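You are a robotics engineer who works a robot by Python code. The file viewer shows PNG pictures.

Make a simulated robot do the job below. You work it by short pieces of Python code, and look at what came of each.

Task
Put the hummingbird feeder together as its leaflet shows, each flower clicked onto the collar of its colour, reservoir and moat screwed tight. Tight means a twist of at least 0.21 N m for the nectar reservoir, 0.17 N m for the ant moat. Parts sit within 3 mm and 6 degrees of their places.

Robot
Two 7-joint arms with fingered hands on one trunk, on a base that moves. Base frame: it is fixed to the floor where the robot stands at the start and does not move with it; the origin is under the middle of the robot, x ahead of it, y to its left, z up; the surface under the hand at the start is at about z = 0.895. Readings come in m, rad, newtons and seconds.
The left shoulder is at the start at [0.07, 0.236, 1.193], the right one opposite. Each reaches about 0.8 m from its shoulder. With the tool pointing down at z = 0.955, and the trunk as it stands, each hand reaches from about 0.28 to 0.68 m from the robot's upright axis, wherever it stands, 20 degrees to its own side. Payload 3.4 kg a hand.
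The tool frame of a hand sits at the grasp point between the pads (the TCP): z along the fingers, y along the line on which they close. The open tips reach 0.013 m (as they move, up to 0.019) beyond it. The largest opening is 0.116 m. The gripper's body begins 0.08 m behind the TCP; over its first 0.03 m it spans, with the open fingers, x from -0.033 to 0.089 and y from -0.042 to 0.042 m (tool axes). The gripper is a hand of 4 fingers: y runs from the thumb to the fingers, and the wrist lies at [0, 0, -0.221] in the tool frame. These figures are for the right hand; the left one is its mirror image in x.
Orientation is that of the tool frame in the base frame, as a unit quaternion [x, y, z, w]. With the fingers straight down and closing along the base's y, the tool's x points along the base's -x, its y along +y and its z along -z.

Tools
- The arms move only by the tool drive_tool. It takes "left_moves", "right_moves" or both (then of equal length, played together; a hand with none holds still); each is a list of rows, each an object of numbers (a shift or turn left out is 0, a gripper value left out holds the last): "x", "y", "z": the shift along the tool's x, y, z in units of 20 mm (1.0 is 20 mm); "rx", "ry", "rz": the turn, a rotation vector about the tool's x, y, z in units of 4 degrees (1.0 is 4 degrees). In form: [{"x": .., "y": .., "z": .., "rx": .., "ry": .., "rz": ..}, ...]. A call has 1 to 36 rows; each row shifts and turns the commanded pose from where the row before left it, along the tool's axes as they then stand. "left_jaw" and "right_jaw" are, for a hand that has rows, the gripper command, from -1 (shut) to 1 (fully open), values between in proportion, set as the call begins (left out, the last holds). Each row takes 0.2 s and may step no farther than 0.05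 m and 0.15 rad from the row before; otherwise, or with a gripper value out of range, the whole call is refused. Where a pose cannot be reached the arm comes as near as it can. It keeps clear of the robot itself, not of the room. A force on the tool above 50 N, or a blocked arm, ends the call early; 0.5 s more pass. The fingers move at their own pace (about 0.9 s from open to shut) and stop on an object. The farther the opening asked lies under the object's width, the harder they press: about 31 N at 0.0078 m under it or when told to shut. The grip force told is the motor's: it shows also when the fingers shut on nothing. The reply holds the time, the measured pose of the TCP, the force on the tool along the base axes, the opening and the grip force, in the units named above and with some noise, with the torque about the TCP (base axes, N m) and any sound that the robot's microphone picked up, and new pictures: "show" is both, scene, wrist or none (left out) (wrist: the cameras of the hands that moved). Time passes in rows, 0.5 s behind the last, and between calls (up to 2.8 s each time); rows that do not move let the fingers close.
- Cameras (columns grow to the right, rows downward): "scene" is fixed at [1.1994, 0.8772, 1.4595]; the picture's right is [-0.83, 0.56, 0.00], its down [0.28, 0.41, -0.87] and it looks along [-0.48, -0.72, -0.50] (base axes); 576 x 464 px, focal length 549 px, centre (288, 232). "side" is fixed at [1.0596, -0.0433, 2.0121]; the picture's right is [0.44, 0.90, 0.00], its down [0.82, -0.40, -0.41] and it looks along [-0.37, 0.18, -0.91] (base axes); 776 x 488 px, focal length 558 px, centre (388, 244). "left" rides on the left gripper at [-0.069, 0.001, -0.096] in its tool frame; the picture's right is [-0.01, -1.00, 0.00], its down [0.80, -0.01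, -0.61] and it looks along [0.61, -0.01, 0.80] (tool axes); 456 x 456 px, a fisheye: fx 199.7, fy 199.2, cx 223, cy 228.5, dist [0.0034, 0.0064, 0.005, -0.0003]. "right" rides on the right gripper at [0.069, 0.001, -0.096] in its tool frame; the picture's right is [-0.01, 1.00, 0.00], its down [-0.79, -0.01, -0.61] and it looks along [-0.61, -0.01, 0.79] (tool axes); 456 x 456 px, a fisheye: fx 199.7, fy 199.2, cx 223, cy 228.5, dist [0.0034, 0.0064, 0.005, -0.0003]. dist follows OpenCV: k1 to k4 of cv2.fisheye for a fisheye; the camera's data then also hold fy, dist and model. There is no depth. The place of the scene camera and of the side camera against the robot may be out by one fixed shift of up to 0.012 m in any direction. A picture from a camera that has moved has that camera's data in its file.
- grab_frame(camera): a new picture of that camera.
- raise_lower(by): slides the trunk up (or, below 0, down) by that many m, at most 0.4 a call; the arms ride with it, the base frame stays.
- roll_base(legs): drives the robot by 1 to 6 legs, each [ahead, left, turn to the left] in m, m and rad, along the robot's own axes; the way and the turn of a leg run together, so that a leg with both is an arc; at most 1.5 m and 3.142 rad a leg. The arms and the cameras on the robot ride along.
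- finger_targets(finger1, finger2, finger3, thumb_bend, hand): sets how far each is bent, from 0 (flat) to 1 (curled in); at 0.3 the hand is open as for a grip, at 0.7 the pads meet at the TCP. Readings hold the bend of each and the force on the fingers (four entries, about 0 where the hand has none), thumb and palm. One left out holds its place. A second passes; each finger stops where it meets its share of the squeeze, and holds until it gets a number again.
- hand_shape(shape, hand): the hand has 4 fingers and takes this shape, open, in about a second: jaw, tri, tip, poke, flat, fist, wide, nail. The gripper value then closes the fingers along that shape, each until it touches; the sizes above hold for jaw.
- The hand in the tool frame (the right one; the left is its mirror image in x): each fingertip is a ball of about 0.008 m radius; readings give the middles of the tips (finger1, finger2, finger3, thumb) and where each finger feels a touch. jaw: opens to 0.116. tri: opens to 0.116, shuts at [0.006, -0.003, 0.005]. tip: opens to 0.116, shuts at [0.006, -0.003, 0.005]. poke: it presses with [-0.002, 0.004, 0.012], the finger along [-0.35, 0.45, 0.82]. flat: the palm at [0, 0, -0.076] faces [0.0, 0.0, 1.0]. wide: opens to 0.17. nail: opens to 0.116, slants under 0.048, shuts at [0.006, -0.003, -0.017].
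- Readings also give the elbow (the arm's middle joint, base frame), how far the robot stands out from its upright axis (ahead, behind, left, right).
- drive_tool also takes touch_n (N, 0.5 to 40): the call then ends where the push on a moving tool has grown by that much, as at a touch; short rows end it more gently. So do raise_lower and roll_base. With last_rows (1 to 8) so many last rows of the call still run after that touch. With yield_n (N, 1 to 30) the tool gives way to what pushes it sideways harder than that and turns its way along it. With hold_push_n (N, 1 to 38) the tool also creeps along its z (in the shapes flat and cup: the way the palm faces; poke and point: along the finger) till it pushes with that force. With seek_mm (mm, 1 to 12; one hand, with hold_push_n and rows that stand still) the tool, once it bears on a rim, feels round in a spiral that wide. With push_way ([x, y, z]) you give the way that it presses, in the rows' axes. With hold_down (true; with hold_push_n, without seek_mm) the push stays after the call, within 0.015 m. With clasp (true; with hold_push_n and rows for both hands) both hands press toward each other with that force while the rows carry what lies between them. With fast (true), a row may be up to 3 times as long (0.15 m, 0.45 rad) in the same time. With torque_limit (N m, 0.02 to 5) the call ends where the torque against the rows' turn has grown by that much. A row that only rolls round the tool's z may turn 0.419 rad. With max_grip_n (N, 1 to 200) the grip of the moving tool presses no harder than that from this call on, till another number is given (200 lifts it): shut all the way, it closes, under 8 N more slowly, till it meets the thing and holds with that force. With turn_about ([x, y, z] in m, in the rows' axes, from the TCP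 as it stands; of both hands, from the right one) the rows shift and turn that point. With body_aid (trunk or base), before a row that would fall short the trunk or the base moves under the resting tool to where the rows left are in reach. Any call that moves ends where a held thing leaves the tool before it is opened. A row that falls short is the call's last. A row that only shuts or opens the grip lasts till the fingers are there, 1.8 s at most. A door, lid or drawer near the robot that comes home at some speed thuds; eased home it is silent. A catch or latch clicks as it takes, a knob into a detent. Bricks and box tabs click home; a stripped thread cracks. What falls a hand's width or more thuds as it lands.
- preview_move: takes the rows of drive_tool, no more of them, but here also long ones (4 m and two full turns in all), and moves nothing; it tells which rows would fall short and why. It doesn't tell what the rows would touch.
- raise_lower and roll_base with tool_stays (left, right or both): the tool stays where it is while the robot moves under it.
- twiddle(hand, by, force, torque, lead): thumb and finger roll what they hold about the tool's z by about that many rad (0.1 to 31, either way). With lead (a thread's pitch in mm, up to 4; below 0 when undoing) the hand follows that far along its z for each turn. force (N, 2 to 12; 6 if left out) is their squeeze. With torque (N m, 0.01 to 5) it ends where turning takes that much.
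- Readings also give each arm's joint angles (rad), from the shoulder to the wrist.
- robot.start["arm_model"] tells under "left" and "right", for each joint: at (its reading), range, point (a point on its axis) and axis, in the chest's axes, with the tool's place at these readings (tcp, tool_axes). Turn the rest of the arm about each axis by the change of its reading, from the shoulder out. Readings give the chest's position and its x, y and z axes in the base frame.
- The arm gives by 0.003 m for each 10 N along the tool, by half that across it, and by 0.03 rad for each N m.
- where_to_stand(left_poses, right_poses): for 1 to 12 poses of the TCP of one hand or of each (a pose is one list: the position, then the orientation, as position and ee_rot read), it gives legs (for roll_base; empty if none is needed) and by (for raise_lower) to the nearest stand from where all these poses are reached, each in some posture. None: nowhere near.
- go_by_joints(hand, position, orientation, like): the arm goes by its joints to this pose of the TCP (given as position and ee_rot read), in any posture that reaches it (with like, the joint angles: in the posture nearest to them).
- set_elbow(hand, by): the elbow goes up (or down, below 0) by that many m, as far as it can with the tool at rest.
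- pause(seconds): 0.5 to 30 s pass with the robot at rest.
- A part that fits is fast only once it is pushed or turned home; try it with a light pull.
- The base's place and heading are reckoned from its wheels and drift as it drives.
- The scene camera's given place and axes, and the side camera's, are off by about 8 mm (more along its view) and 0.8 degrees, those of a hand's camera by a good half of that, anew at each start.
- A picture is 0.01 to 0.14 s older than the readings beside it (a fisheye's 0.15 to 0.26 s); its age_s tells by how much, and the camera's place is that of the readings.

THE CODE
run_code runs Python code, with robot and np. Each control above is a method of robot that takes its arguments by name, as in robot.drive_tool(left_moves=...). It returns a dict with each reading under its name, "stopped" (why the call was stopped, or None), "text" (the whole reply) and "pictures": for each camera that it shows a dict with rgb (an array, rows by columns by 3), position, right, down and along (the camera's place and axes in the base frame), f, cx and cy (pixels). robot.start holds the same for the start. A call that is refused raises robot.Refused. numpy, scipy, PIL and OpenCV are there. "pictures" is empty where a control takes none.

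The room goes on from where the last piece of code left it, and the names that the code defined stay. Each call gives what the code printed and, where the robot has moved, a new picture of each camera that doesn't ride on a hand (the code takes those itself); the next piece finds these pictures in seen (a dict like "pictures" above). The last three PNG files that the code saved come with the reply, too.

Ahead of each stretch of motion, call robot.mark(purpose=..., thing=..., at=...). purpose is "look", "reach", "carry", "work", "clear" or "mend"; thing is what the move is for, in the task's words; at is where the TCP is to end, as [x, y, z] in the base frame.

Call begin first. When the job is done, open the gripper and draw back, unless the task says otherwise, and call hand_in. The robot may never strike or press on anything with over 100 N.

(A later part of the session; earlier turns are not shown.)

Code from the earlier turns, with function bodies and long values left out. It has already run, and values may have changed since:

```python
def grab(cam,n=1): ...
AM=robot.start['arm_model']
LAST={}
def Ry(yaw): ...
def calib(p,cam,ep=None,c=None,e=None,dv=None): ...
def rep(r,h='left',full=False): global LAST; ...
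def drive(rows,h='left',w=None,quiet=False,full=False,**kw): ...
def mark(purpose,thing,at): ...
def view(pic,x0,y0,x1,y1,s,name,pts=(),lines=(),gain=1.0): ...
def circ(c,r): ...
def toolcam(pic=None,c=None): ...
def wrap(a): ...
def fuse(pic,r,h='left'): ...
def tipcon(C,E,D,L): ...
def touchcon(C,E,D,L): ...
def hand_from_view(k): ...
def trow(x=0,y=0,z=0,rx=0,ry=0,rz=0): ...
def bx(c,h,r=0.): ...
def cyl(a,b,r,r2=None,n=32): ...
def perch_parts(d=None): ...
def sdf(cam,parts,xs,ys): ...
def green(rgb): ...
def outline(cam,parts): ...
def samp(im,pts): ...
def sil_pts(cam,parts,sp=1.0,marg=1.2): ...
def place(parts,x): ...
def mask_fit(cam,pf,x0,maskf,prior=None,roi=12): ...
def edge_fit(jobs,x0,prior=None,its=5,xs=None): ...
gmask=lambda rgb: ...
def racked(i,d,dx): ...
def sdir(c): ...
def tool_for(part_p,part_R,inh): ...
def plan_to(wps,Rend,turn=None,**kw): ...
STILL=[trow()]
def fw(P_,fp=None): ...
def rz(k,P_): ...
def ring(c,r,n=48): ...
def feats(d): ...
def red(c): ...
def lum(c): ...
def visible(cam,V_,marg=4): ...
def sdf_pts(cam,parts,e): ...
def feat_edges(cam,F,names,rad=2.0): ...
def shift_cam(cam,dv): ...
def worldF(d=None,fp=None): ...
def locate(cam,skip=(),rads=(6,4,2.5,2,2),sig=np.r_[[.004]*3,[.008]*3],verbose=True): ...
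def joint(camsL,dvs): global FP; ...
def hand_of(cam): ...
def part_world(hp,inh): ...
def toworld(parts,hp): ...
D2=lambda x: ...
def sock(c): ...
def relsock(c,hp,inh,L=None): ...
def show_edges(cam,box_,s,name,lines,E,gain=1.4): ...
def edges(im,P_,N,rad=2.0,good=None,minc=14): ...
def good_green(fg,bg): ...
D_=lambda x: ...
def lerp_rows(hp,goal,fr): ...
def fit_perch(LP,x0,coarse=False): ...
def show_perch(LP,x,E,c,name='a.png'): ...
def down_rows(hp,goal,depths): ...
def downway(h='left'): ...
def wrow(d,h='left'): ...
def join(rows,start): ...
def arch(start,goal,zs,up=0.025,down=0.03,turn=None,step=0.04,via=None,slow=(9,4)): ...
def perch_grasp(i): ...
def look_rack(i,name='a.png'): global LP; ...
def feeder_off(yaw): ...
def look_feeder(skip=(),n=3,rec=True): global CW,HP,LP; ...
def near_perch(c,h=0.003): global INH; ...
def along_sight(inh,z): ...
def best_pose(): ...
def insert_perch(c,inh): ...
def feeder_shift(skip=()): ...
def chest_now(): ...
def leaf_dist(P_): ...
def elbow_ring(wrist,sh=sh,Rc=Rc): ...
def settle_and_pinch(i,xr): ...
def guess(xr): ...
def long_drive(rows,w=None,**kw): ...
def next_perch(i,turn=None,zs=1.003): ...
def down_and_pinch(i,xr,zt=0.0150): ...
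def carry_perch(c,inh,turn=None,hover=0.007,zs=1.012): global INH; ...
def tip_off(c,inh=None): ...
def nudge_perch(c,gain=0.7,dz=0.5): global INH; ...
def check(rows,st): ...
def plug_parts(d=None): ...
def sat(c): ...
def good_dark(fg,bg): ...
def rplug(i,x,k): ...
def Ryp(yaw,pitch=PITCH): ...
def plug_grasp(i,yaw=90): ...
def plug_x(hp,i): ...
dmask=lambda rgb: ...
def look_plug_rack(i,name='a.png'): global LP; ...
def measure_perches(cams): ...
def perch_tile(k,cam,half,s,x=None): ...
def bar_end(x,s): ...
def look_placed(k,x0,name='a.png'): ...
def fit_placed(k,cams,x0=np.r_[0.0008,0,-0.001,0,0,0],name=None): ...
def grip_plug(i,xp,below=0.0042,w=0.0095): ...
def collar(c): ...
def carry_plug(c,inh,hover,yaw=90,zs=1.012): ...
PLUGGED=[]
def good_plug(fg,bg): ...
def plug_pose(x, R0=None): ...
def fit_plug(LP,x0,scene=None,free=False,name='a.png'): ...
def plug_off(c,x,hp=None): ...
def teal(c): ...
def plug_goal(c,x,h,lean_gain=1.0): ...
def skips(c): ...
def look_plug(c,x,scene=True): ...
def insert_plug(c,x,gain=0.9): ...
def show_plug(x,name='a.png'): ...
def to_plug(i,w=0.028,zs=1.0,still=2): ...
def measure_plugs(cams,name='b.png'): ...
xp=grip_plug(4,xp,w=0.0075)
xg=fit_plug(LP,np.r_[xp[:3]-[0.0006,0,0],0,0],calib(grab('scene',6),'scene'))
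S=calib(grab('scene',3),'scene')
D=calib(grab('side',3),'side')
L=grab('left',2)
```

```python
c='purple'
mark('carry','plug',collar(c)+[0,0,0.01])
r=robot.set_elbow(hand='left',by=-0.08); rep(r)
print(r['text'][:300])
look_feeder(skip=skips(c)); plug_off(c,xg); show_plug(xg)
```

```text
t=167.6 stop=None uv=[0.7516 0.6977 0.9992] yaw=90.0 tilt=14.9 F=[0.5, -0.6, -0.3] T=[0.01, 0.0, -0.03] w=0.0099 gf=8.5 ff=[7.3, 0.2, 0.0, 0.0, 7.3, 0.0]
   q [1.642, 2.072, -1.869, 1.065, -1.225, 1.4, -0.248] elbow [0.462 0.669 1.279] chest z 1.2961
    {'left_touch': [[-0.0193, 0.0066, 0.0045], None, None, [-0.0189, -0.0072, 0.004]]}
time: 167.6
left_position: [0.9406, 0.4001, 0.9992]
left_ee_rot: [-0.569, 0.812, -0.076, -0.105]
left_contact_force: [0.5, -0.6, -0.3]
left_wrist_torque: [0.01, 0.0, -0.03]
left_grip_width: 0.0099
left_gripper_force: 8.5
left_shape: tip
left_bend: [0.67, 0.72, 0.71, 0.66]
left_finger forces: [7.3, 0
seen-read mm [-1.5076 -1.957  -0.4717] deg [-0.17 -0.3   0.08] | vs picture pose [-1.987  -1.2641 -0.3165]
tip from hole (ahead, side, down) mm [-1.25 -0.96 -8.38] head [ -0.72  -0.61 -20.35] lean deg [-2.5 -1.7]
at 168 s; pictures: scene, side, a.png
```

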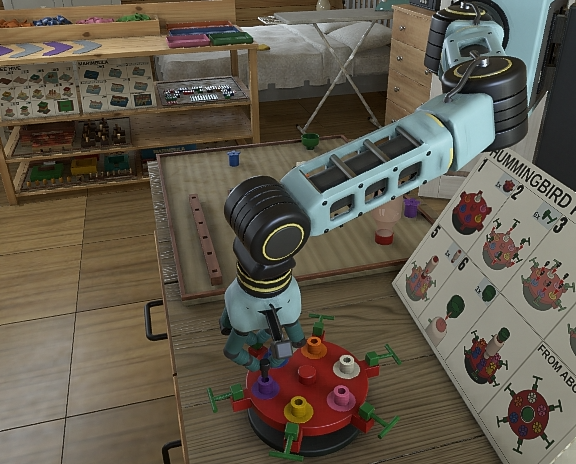

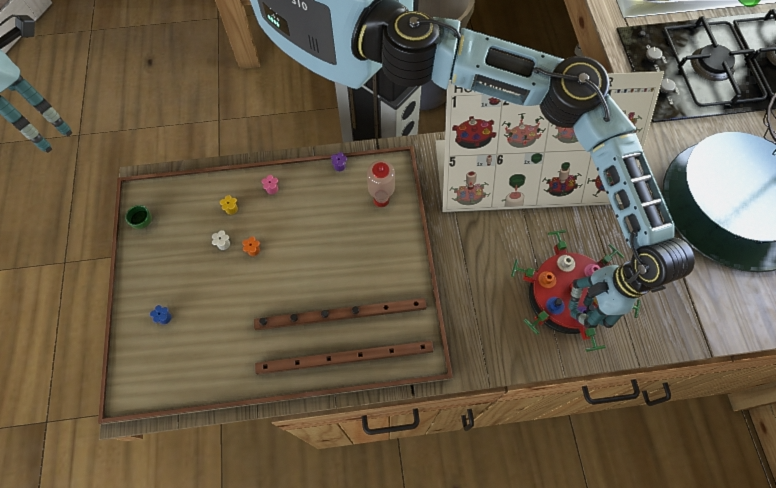

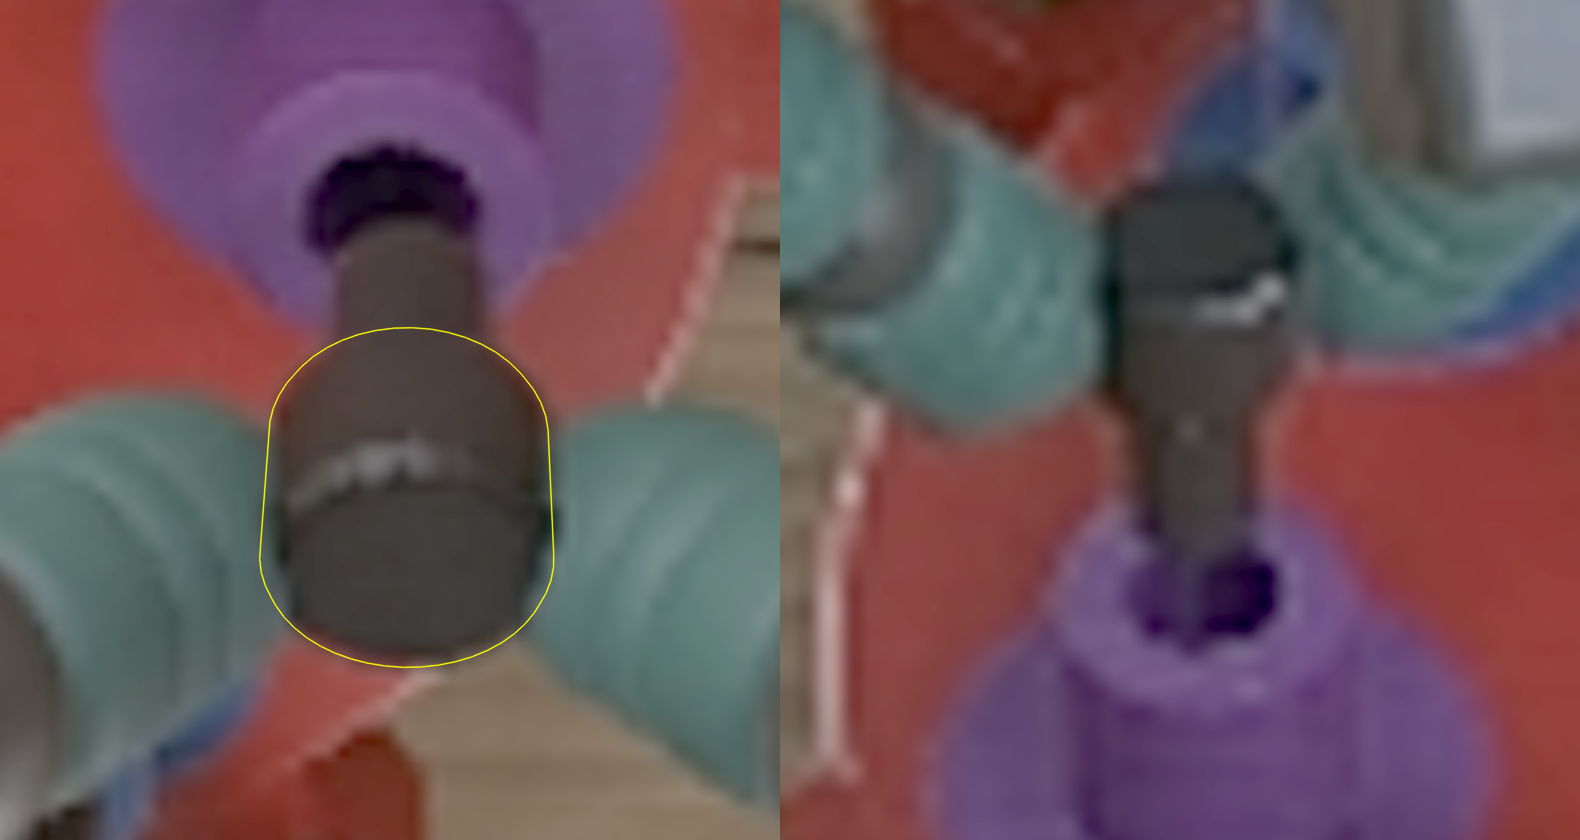

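```python
xg=fit_plug(LP,xg,calib(grab('scene',6),'scene'),name='b.png'); plug_off(c,xg)
goal=plug_goal(c,xg,0.0025,0.5); drive(lerp_rows(HP,goal,[(.7,.45),(1,.85),(1,1)])+STILL*2); look_feeder(skip=skips(c)); plug_off(c,xg); show_plug(xg)
```

```text
plug [-22.03  -0.32  10.76] [ 1.2 -2.5] [-0.28  0.5  -0.16] med 0.086 [48, 30] sd [0.35 0.07 0.7 ] [0.4 0.9]
tip from hole (ahead, side, down) mm [-1.29 -0.99 -8.45] head [ -0.8   -0.63 -20.42] lean deg [-2.4 -1.7]
t=168.6 stop=None uv=[0.75   0.6959 0.9937] yaw=90.4 tilt=15.9 F=[-0.2, -0.1, -0.2] T=[0.01, -0.01, 0.05] w=0.0099 gf=8.0 ff=[7.3, 0.1, 0.1, 0.0, 7.3, 0.1]
   q [1.656, 2.053, -1.902, 1.03, -1.199, 1.408, -0.267] elbow [0.467 0.664 1.277] chest z 1.2961
    {'left_mean force': [-0.07, -0.08, -0.37], 'left_touch': [[-0.0197, 0.0062, 0.0047], None, None, [-0.0198, -0.0072, 0.0041]], 'right_mean force': [0.16, 0.02, -0.11], "left joints allow a turn about the tool's z of": [2.618, -3.316]}
seen-read mm [-0.995  -1.3533 -0.2777] deg [-0.04 -0.25  0.07] | vs picture pose [-1.4267 -0.6254  0.131 ]
tip from hole (ahead, side, down) mm [ 0.39  0.62 -2.61] head [  0.71   0.77 -14.59] lean deg [-1.5 -0.7]
at 169 s; pictures: scene, side, b.png, a.png
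```

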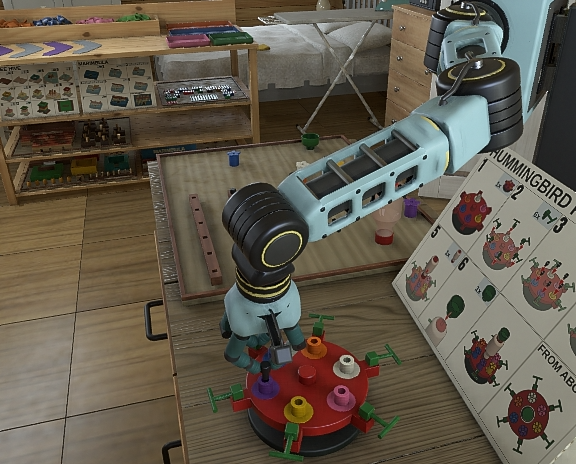

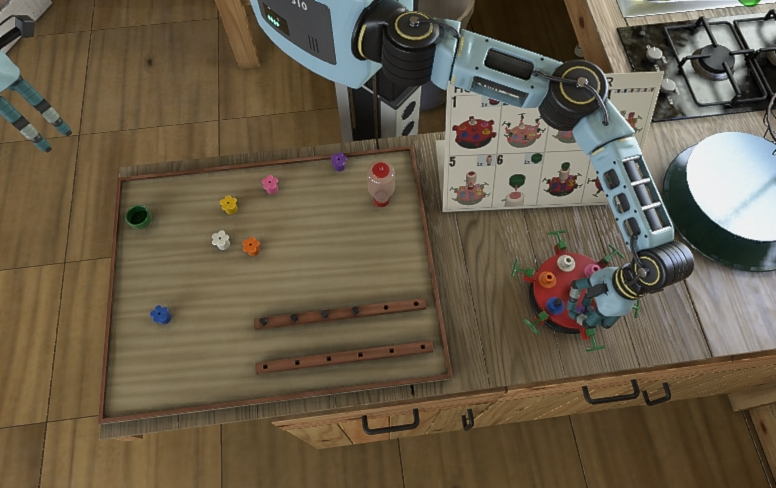

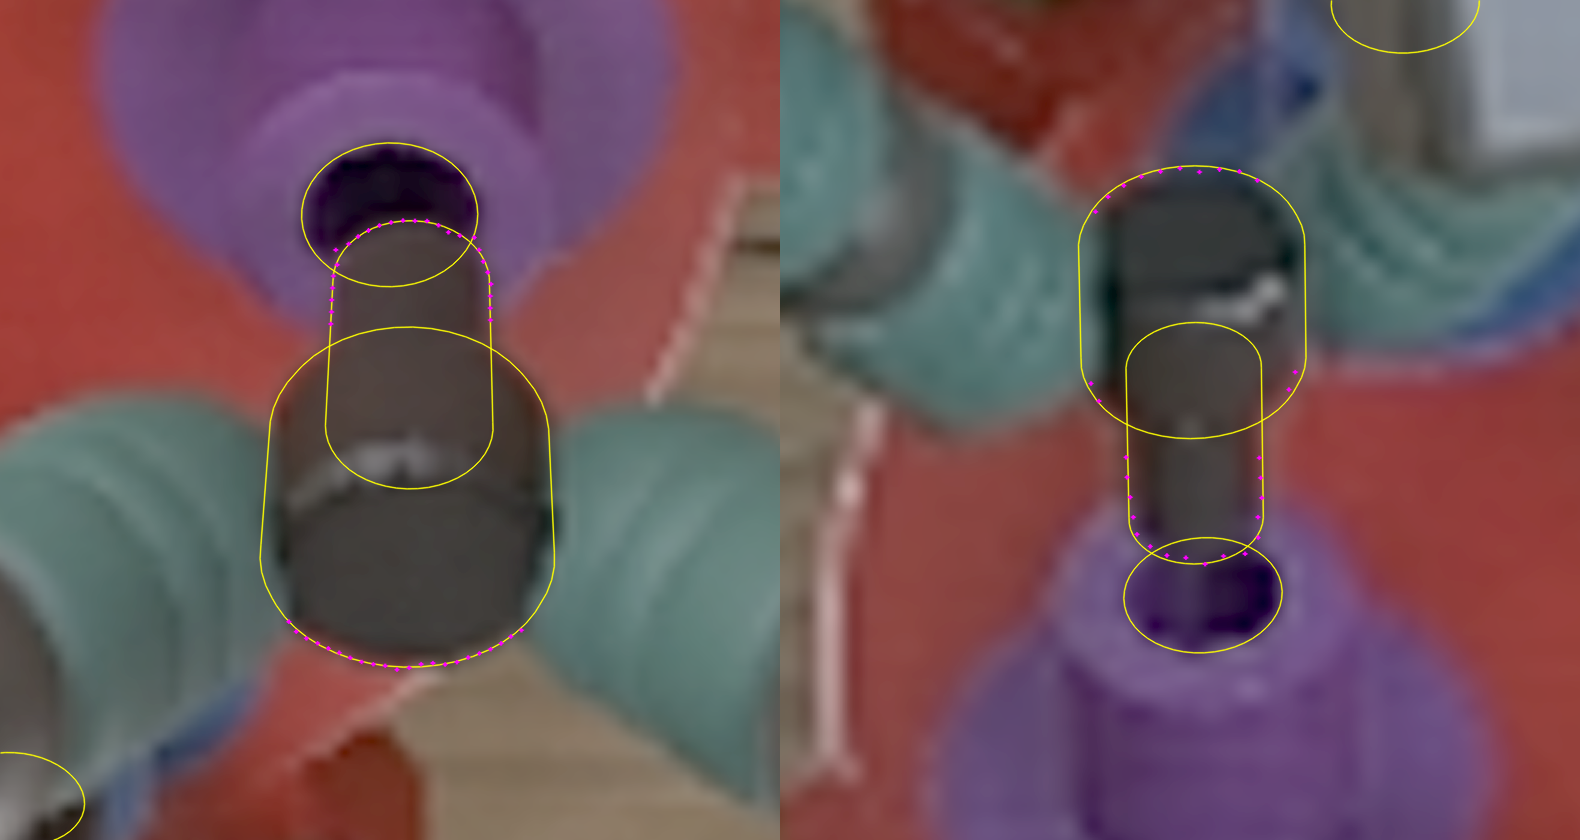

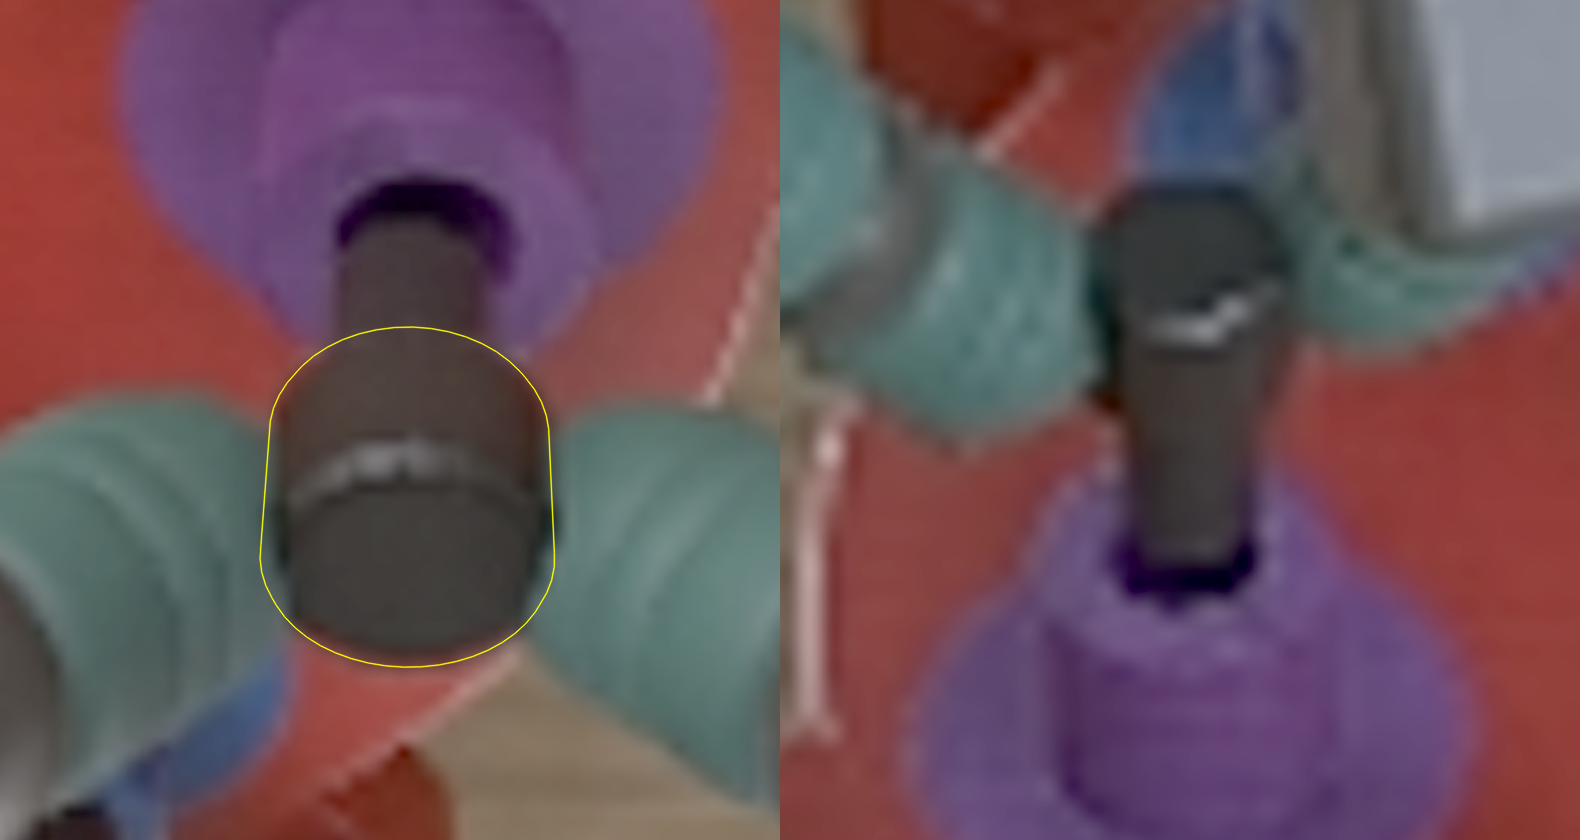

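```python
r=insert_plug(c,xg); show_plug(xg)
```

```text
t=170.8 stop=None uv=[0.751  0.6953 0.978 ] yaw=90.4 tilt=15.9 F=[0.1, 0.1, 0.7] T=[0.0, 0.04, 0.02] w=0.0098 gf=8.3 ff=[7.6, 0.0, 0.0, 0.0, 7.2, 0.1]
   q [1.681, 2.03, -1.969, 0.995, -1.175, 1.375, -0.29] elbow [0.473 0.663 1.277] chest z 1.2961
    {'left_touch': [[-0.0196, 0.0068, 0.004], None, None, [-0.0199, -0.007, 0.0041]], "left joints allow a turn about the tool's z of": [2.618, -3.316]}
seen-read mm [-1.3602 -1.84    0.9875] deg [-0.05 -0.21  0.11] | vs picture pose [-2.6333 -2.0531 -0.0023]
tip from hole (ahead, side, down) mm [ 0.56 -0.81 10.43] head [ 0.87 -0.66 -1.55] lean deg [-1.5 -0.7]
at 171 s; pictures: scene, side, a.png
```

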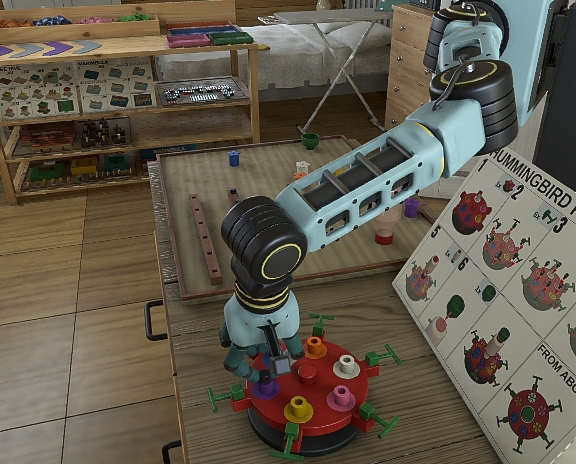

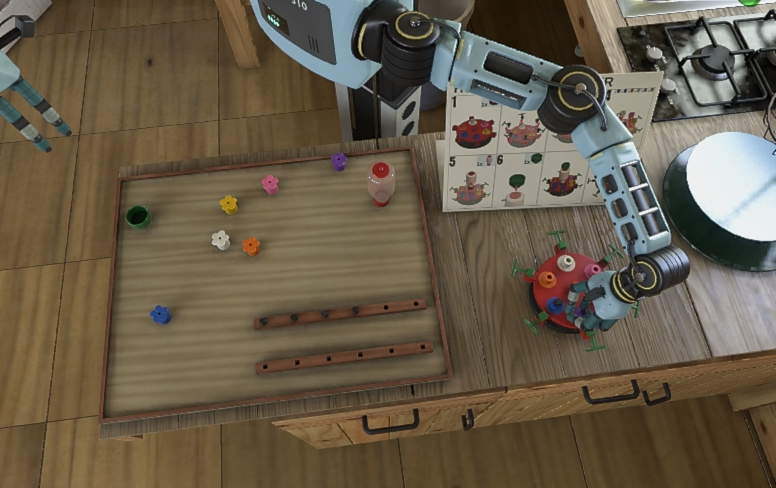

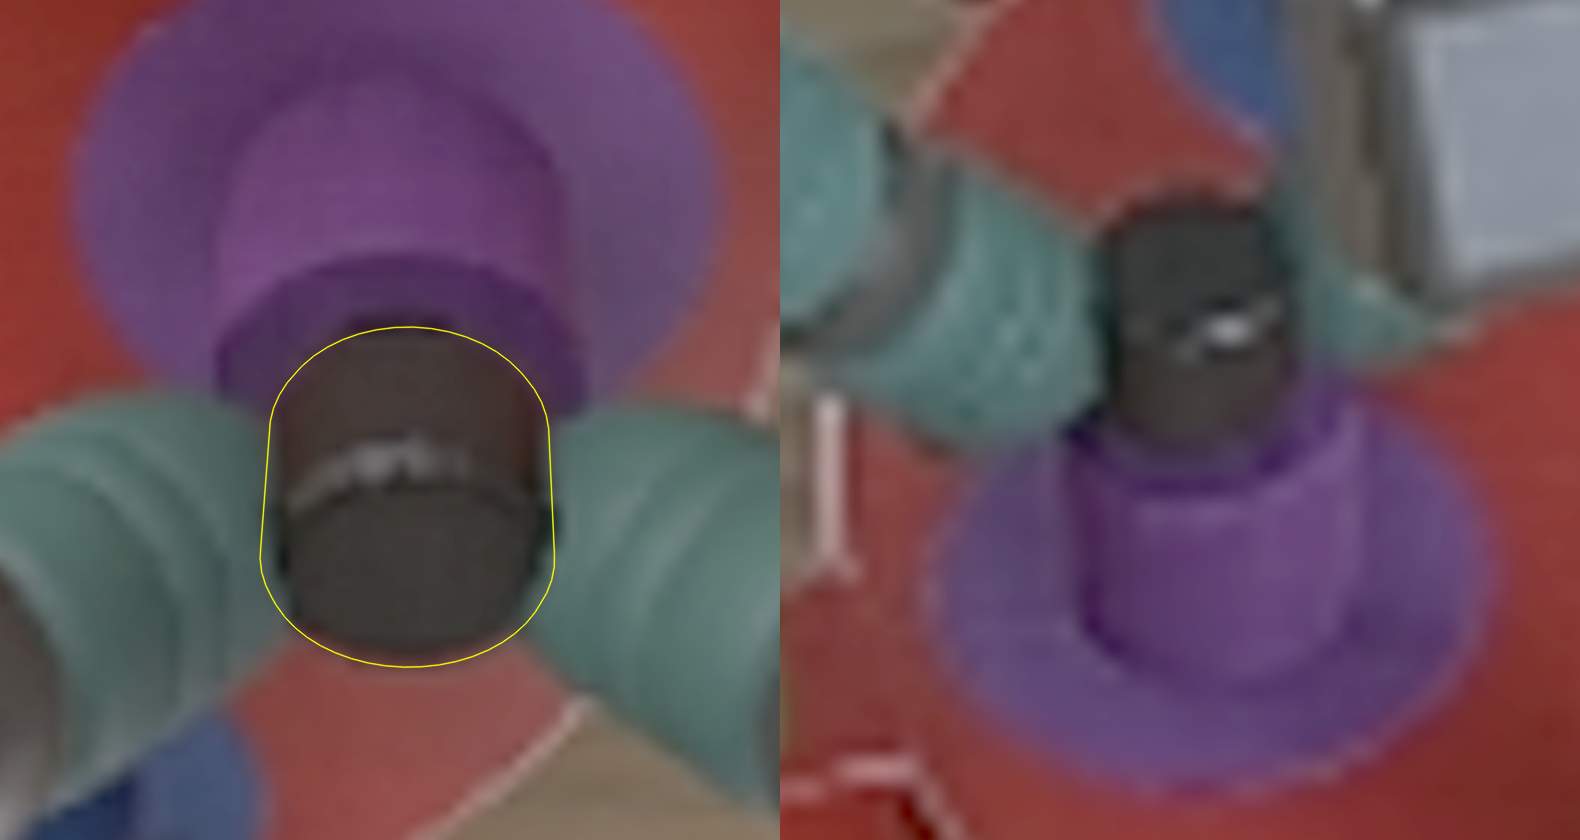

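```python
r=drive([wrow([0,0,-1.0]),wrow([0,0,-0.7])])
assert r['stopped'] is None
PLUGGED.append(c)
xp=to_plug(3,zs=1.005)
measure_plugs([calib(grab('scene',6),'scene'),calib(grab('side',6),'side')])
```

```text
t=171.7 stop=None uv=[0.7523 0.6956 0.9782] yaw=90.4 tilt=15.9 F=[-1.4, -0.4, 0.6] T=[0.03, 0.01, 0.01] w=0.0098 gf=8.6 ff=[8.2, 0.1, 0.1, 0.0, 6.8, 0.1]
   q [1.684, 2.025, -1.977, 0.988, -1.171, 1.374, -0.293] elbow [0.472 0.663 1.273] chest z 1.2961
    {'left_touch': [[-0.0201, 0.0075, 0.0044], None, None, [-0.02, -0.0064, 0.0036]], "left joints allow a turn about the tool's z of": [2.618, -3.316]}
23 rows
t=177.3 stop=None uv=[0.6765 0.2519 0.9567] yaw=90.1 tilt=15.3 F=[-0.9, 0.0, 0.2] T=[-0.03, 0.01, 0.0] w=0.0291 gf=0.1 ff=[0.0, 0.0, 0.1, 0.0, 0.1, 0.0]
   q [1.398, 1.541, -1.792, 2.004, -1.669, 0.958, 1.274] elbow [0.571 0.58  1.281] chest z 1.2933
    {'left_mean force': [-0.12, 0.21, 0.24], 'right_mean force': [-0.37, -0.12, -0.3], "left joints allow a turn about the tool's z of": [4.189, -1.745]}
expected [-24.6  -1.9  27.8] seen [-24.51  -0.73  28.83] 0.052 64
blue head underside (mm, down +) [ 0.49 -0.13  0.15] [38, 26]
purple head underside (mm, down +) [-0.62  0.04  0.55] [41, 26]
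at 177 s; pictures: scene, side, a.png, b.png
```

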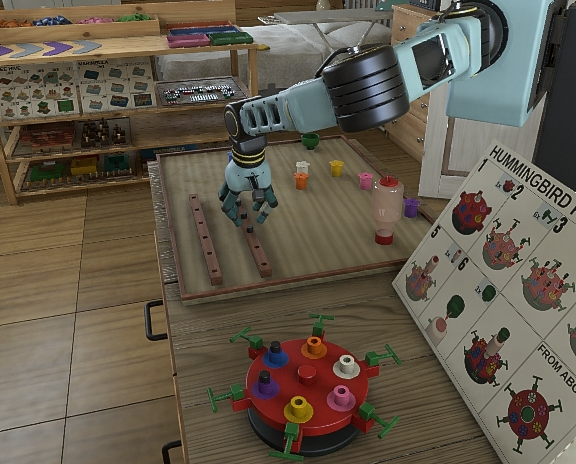

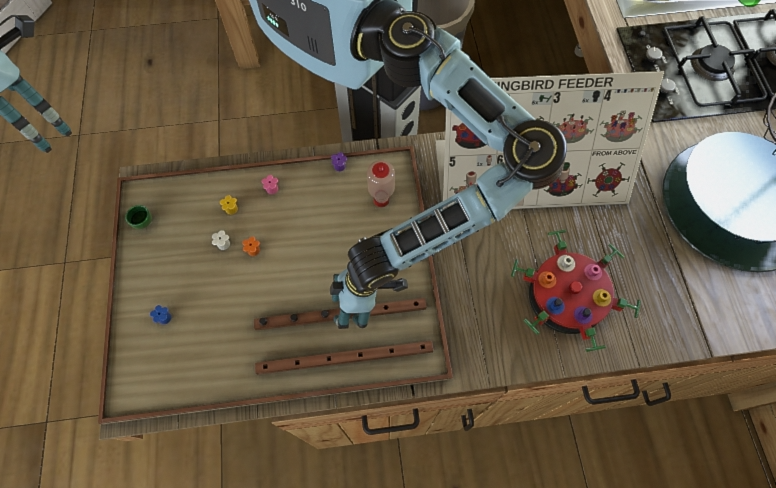

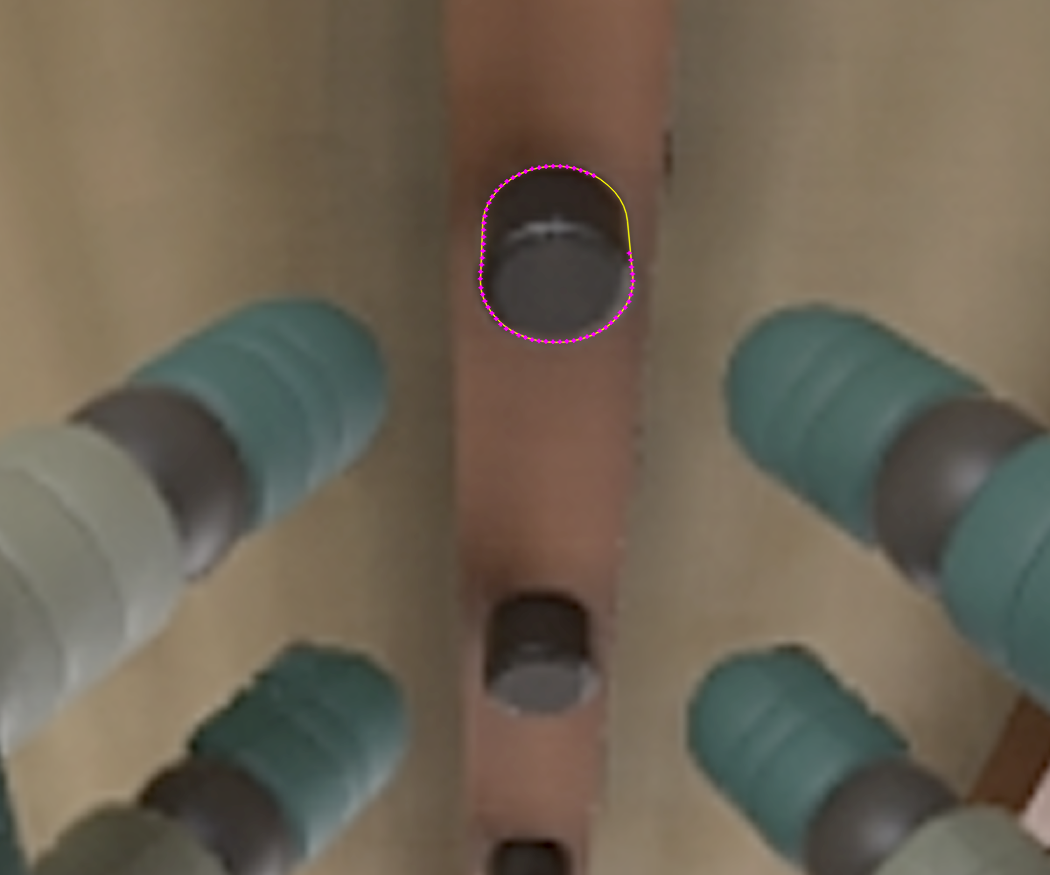

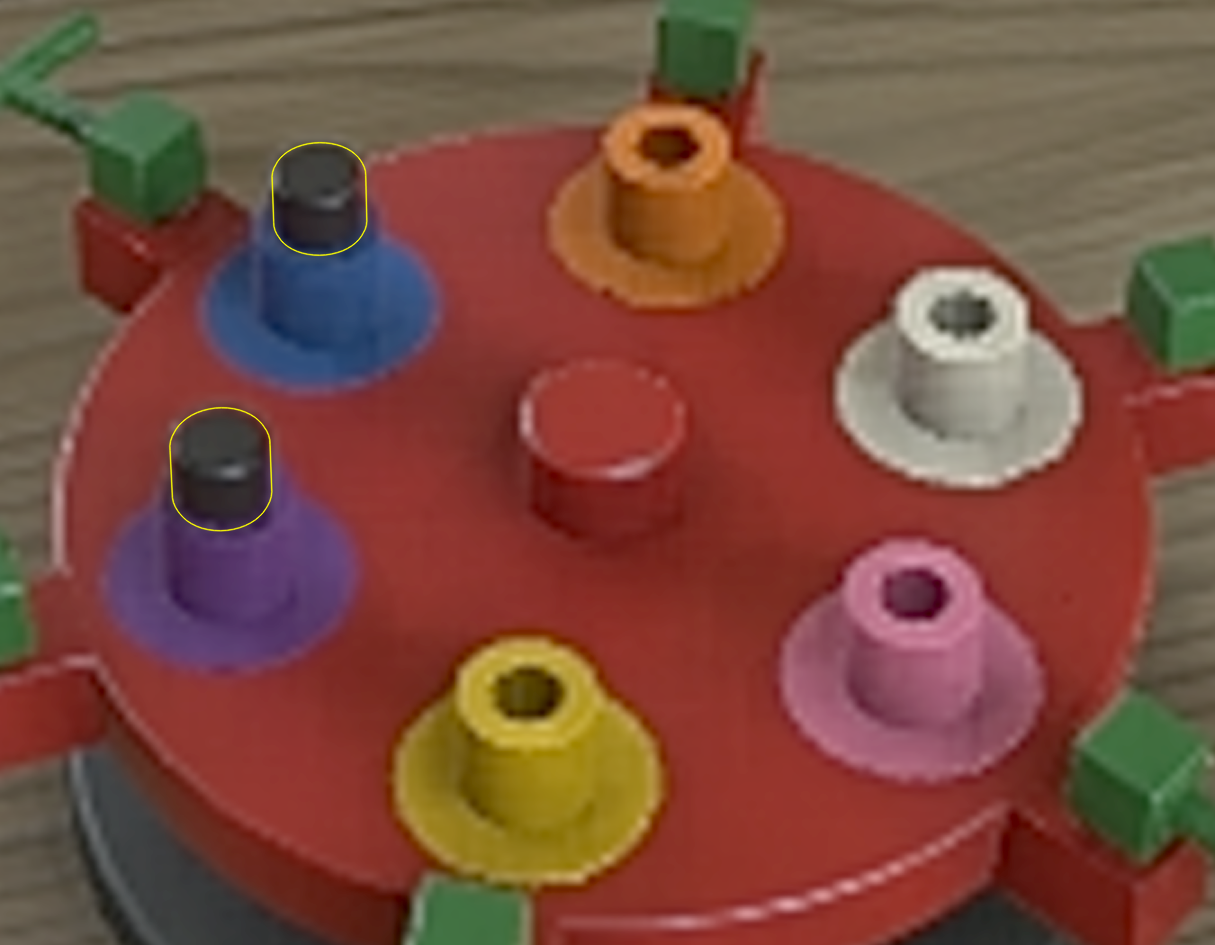

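```python
def fetch_plug(i,c,xp,yaw):
    xp=grip_plug(i,xp,w=0.0075)
    assert 4<LAST['left_finger forces'][0]<14 and 4<LAST['left_finger forces'][4]<14
    carry_plug(c,xp,0.021,yaw=yaw)
    look_feeder(skip=skips(c)); xg=fit_plug(LP,np.r_[xp[:3]-[0.0006,0,0],0,0],calib(grab('scene',6),'scene')); plug_off(c,xg)
    return xg
c='yellow'; xg=fetch_plug(3,c,xp,90)
```

```text
t=178.3 stop=None uv=[0.6792 0.2529 0.9398] yaw=90.1 tilt=15.3 F=[0.7, -0.4, 1.1] T=[0.01, 0.01, 0.0] w=0.0291 gf=0.1 ff=[0.1, 0.0, 0.0, 0.0, 0.0, 0.0]
   q [1.365, 1.513, -1.81, 1.972, -1.686, 0.909, 1.274] elbow [0.579 0.573 1.279] chest z 1.2933
    {"left joints allow a turn about the tool's z of": [4.189, -1.745]}
t=180.1 stop=None uv=[0.6791 0.253  0.9398] yaw=90.1 tilt=15.3 F=[-0.2, 0.7, 0.2] T=[0.02, 0.01, -0.02] w=0.0094 gf=4.5 ff=[4.5, 0.0, 0.0, 0.1, 4.6, 0.1]
   q [1.365, 1.513, -1.81, 1.972, -1.686, 0.909, 1.276] elbow [0.579 0.573 1.279] chest z 1.2933
    {'left_mean force': [0.28, -0.03, -0.04], 'left_touch': [[-0.0203, 0.009, 0.0046], None, None, [-0.018, -0.0065, 0.0044]], 'right_mean force': [-0.03, -0.01, 0.03], "left joints allow a turn about the tool's z of": [4.189, -1.745]}
[[-0.0192, 0.0138, 0.0047], [0.0187, 0.0059, 0.0017], [0.0194, -0.0065, 0.002], [-0.0175, -0.0121, 0.0044]] [0.66, 0.71, 0.71, 0.67]
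expected [-20.8  -0.1  11.6] seen [-20.66   1.13  11.9 ] 0.043 36
24 rows
t=185.6 stop=None uv=[0.7237 0.7429 0.9986] yaw=89.6 tilt=15.4 F=[-0.3, 0.2, -0.1] T=[-0.03, 0.01, -0.02] w=0.0092 gf=4.2 ff=[3.2, 0.1, 0.0, 0.0, 3.0, 0.0]
   q [1.649, 2.112, -1.873, 0.948, -1.213, 1.454, -0.405] elbow [0.452 0.669 1.278] chest z 1.2944
    {'left_mean force': [-0.06, 0.28, -0.1], 'left_touch': [[-0.0197, 0.0075, 0.0043], None, None, [-0.0194, -0.0059, 0.0036]], 'right_mean force': [-0.06, -0.02, -0.25], "left joints allow a turn about the tool's z of": [2.618, -3.491]}
seen-read mm [-1.7007 -2.112  -0.1473] deg [-0.14 -0.24  0.1 ] | vs picture pose [-2.6161 -2.502  -0.2588]
plug [-21.71   0.78  11.54] [2.  1.1] [-0.19  0.13 -0.05] med 0.095 [33, 27] sd [0.4  0.12 0.73] [1.3 1.3]
tip from hole (ahead, side, down) mm [ 0.9  -2.51 -7.65] head [  0.58  -2.04 -19.62] lean deg [ 1.6 -2.3]
at 186 s; pictures: scene, side, a.png
```

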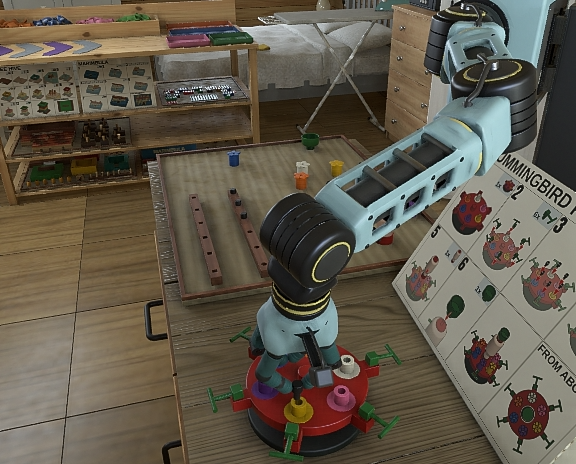

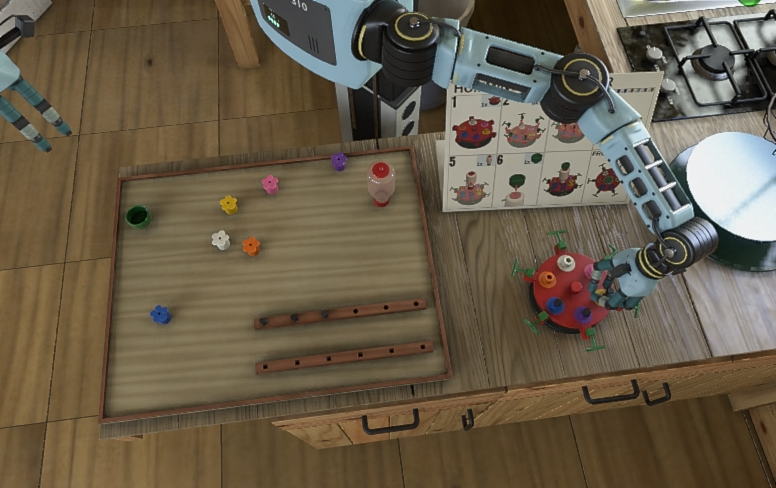

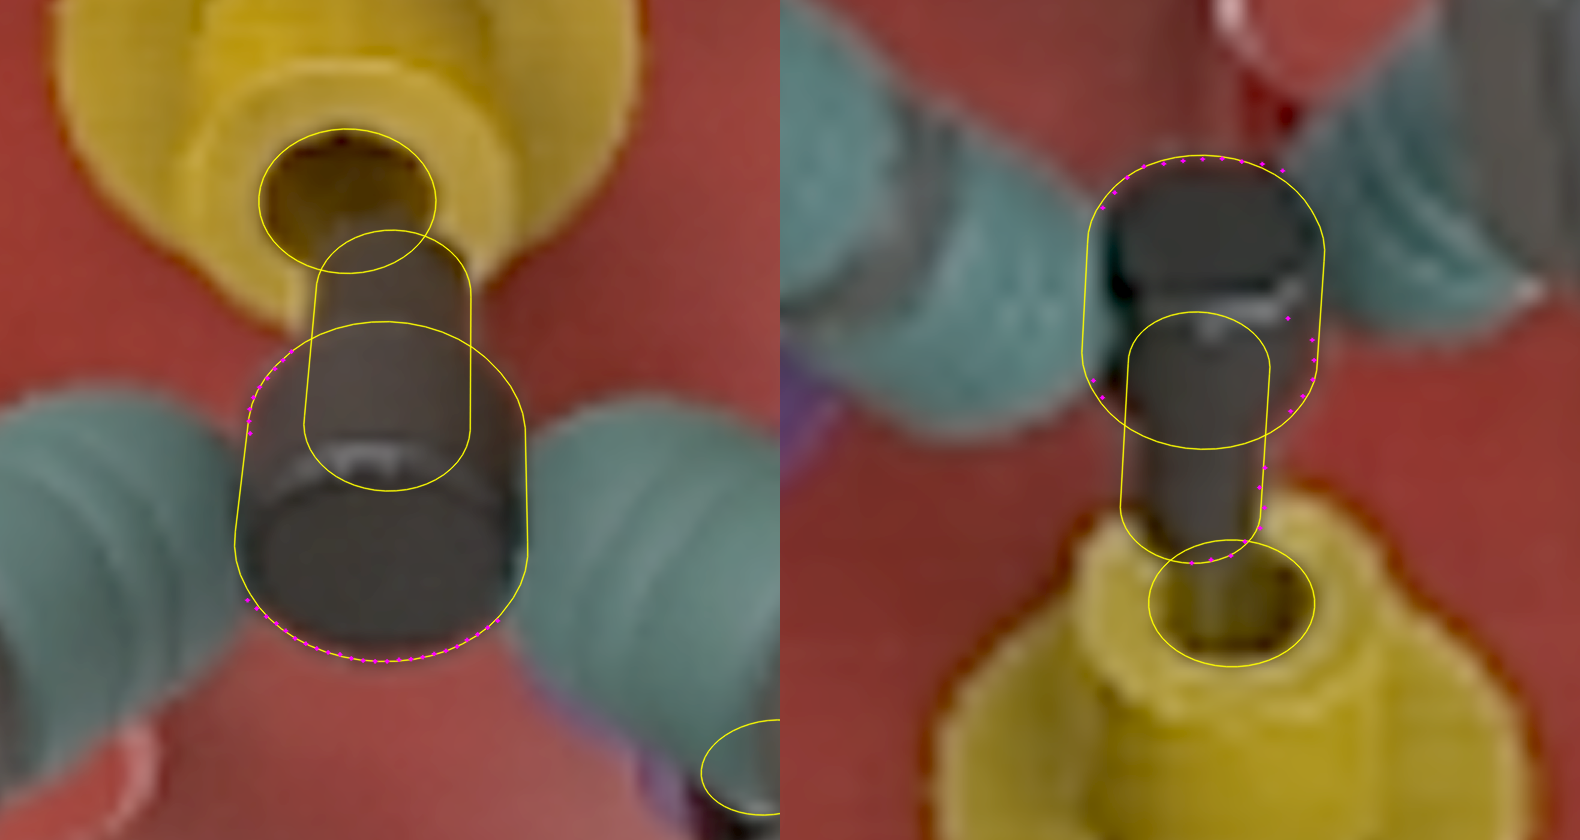

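```python
def good_plug(fg,bg):
    a=(sat(fg)<0.33)&(fg.max(-1)<85)&~teal(bg)&((sat(bg)>sat(fg)+0.12)|(lum(bg)>lum(fg)+80))
    b=(sat(fg)<0.6)&(fg.max(-1)<95)&~teal(bg)&(lum(bg)>lum(fg)+70)
    return a|b
xg=fit_plug(LP,xg,calib(grab('scene',8),'scene')); plug_off(c,xg)
t=toolcam(LP); print(t['rgb'][160:172,219:237,0])
```

```text
plug [-22.06   0.82  11.14] [ 1.3 -0.6] [-0.1  -0.03  0.  ] med 0.124 [43, 33] sd [0.27 0.06 0.52] [0.4 1. ]
tip from hole (ahead, side, down) mm [ 0.11 -2.33 -7.94] head [  0.14  -2.   -19.92] lean deg [-0.1 -1.6]
[[ 44  38  35  34  36  34  34  36  40  47  52  65 107 140 142 143 143 145]
 [ 46  41  39  39  37  34  34  35  40  47  53  62 103 137 140 141 140 143]
 [ 48  46  43  40  38  35  35  37  44  47  52  60 106 143 140 140 139 139]
 [ 49  49  46  44  48  42  41  41  43  44  47  69 115 145 137 137 135 137]
 [ 51  52  50  48  52  45  44  42  41  39  41  60  90 118 132 136 135 133]
 [ 58  55  55  52  47  42  40  39  39  37  36  35  41  66 112 137 139 127]
 [ 80  67  57  49  41  40  39  38  38  37  37  34  33  40  63 133 139 111]
 [136  99  63  44  41  40  38  38  38  36  36  35  34  37  49 127 120  84]
 [148 113  70  44  42  39  39  36  37  36  37  36  35  37  47 101  75  63]
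 [153 116  70  44  41  38  38  37  36  36  35  36  36  38  45  72  61  60]
 [153 108  61  43  40  38  36  36  36  35  35  35  37  38  45  65  63  64]
 [140  97  56  43  44  42  40  40  40  40  36  35  35  37  46  64  65  66]]
at 186 s; pictures: a.png
```

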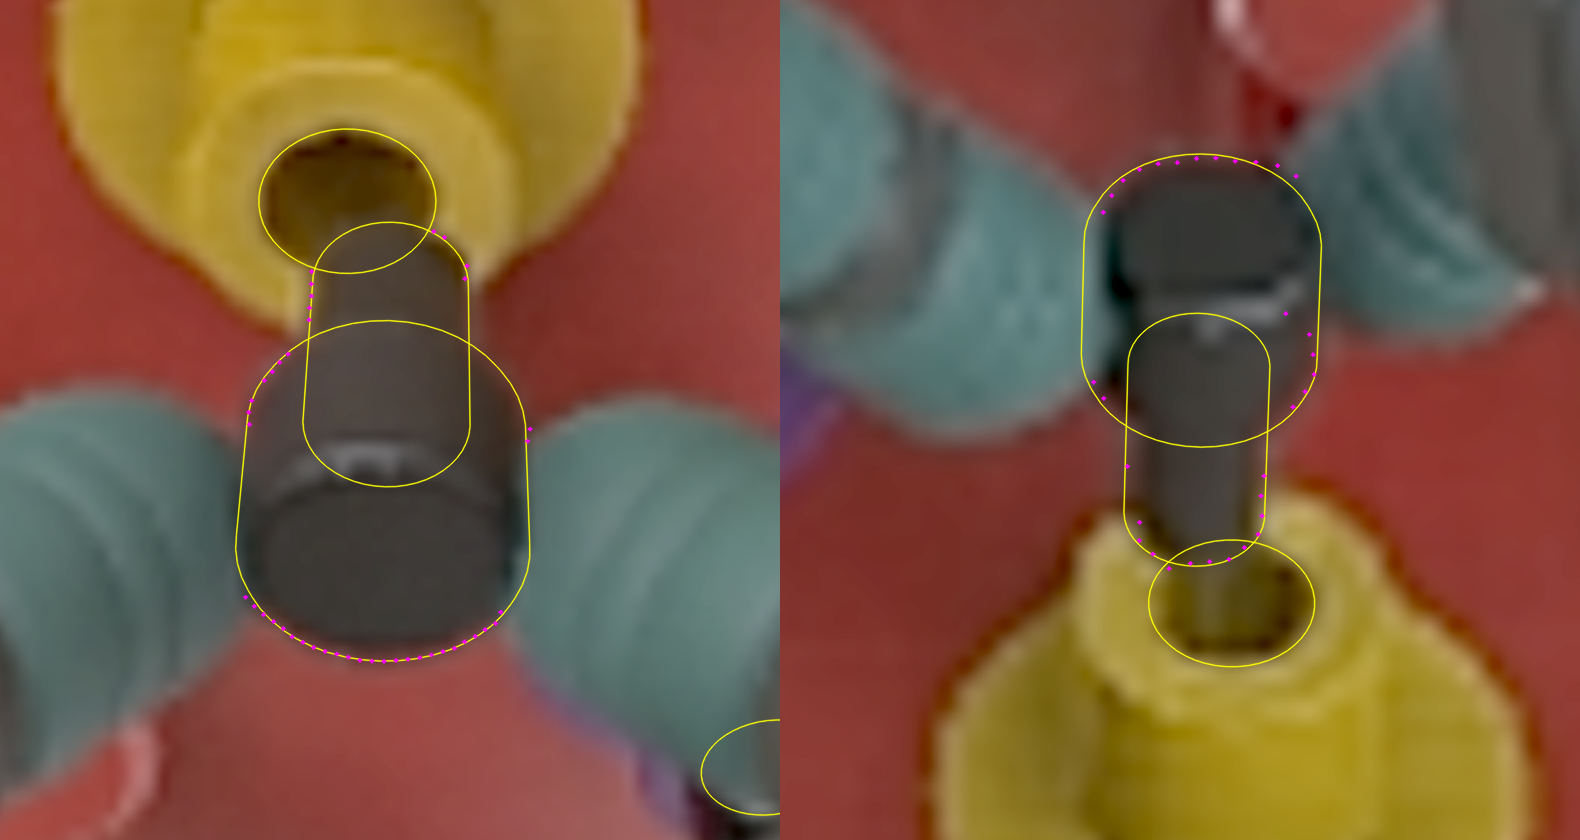

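```python
def near_plug(c,xg):
    goal=plug_goal(c,xg,0.0025,0.5); drive(lerp_rows(HP,goal,[(.7,.45),(1,.85),(1,1)])+STILL*2); look_feeder(skip=skips(c)); o=plug_off(c,xg); show_plug(xg,'b.png'); return o
o=near_plug(c,xg)
if np.hypot(*o[0][:2])<1.3 and o[0][2]<-1.2:
    r=insert_plug(c,xg); show_plug(xg)
```

```text
t=187.2 stop=None uv=[0.7205 0.744  0.9942] yaw=89.8 tilt=15.4 F=[0.6, -0.3, -0.6] T=[0.0, -0.01, -0.02] w=0.0096 gf=3.4 ff=[2.5, 0.0, 0.0, 0.0, 2.4, 0.0]
   q [1.717, 2.119, -1.895, 0.941, -1.267, 1.47, -0.4] elbow [0.452 0.674 1.272] chest z 1.2971
    {'left_mean force': [0.0, 0.02, 0.0], 'left_touch': [[-0.0203, 0.0085, 0.0042], None, None, [-0.0197, -0.0061, 0.0039]], 'right_mean force': [0.02, 0.28, 0.07], "left joints allow a turn about the tool's z of": [2.618, -3.491]}
seen-read mm [-0.664  -2.4712 -0.3135] deg [-0.07 -0.08  0.04] | vs picture pose [-0.9395 -2.5346 -0.0376]
tip from hole (ahead, side, down) mm [-0.35  0.72 -3.04] head [ -0.29   0.93 -15.02] lean deg [-0.3 -1. ]
t=189.6 stop=None uv=[0.7219 0.7443 0.9791] yaw=89.7 tilt=15.1 F=[-0.1, -1.4, 0.8] T=[-0.02, -0.02, -0.02] w=0.0095 gf=3.3 ff=[3.0, 0.1, 0.1, 0.0, 3.4, 0.0]
   q [1.754, 2.1, -1.965, 0.904, -1.25, 1.44, -0.424] elbow [0.46  0.668 1.265] chest z 1.2971
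    {'left_touch': [[-0.0192, 0.0084, 0.0038], None, None, [-0.0198, -0.0061, 0.0039]], "left joints allow a turn about the tool's z of": [2.443, -3.491]}
seen-read mm [-1.6631 -2.5049 -0.8587] deg [-0.21  0.01  0.08] | vs picture pose [-2.633  -2.3381 -0.8692]
tip from hole (ahead, side, down) mm [-0.37 -0.33 12.33] head [-0.31 -0.14  0.35] lean deg [-0.3 -0.9]
at 190 s; pictures: scene, side, b.png, a.png
```

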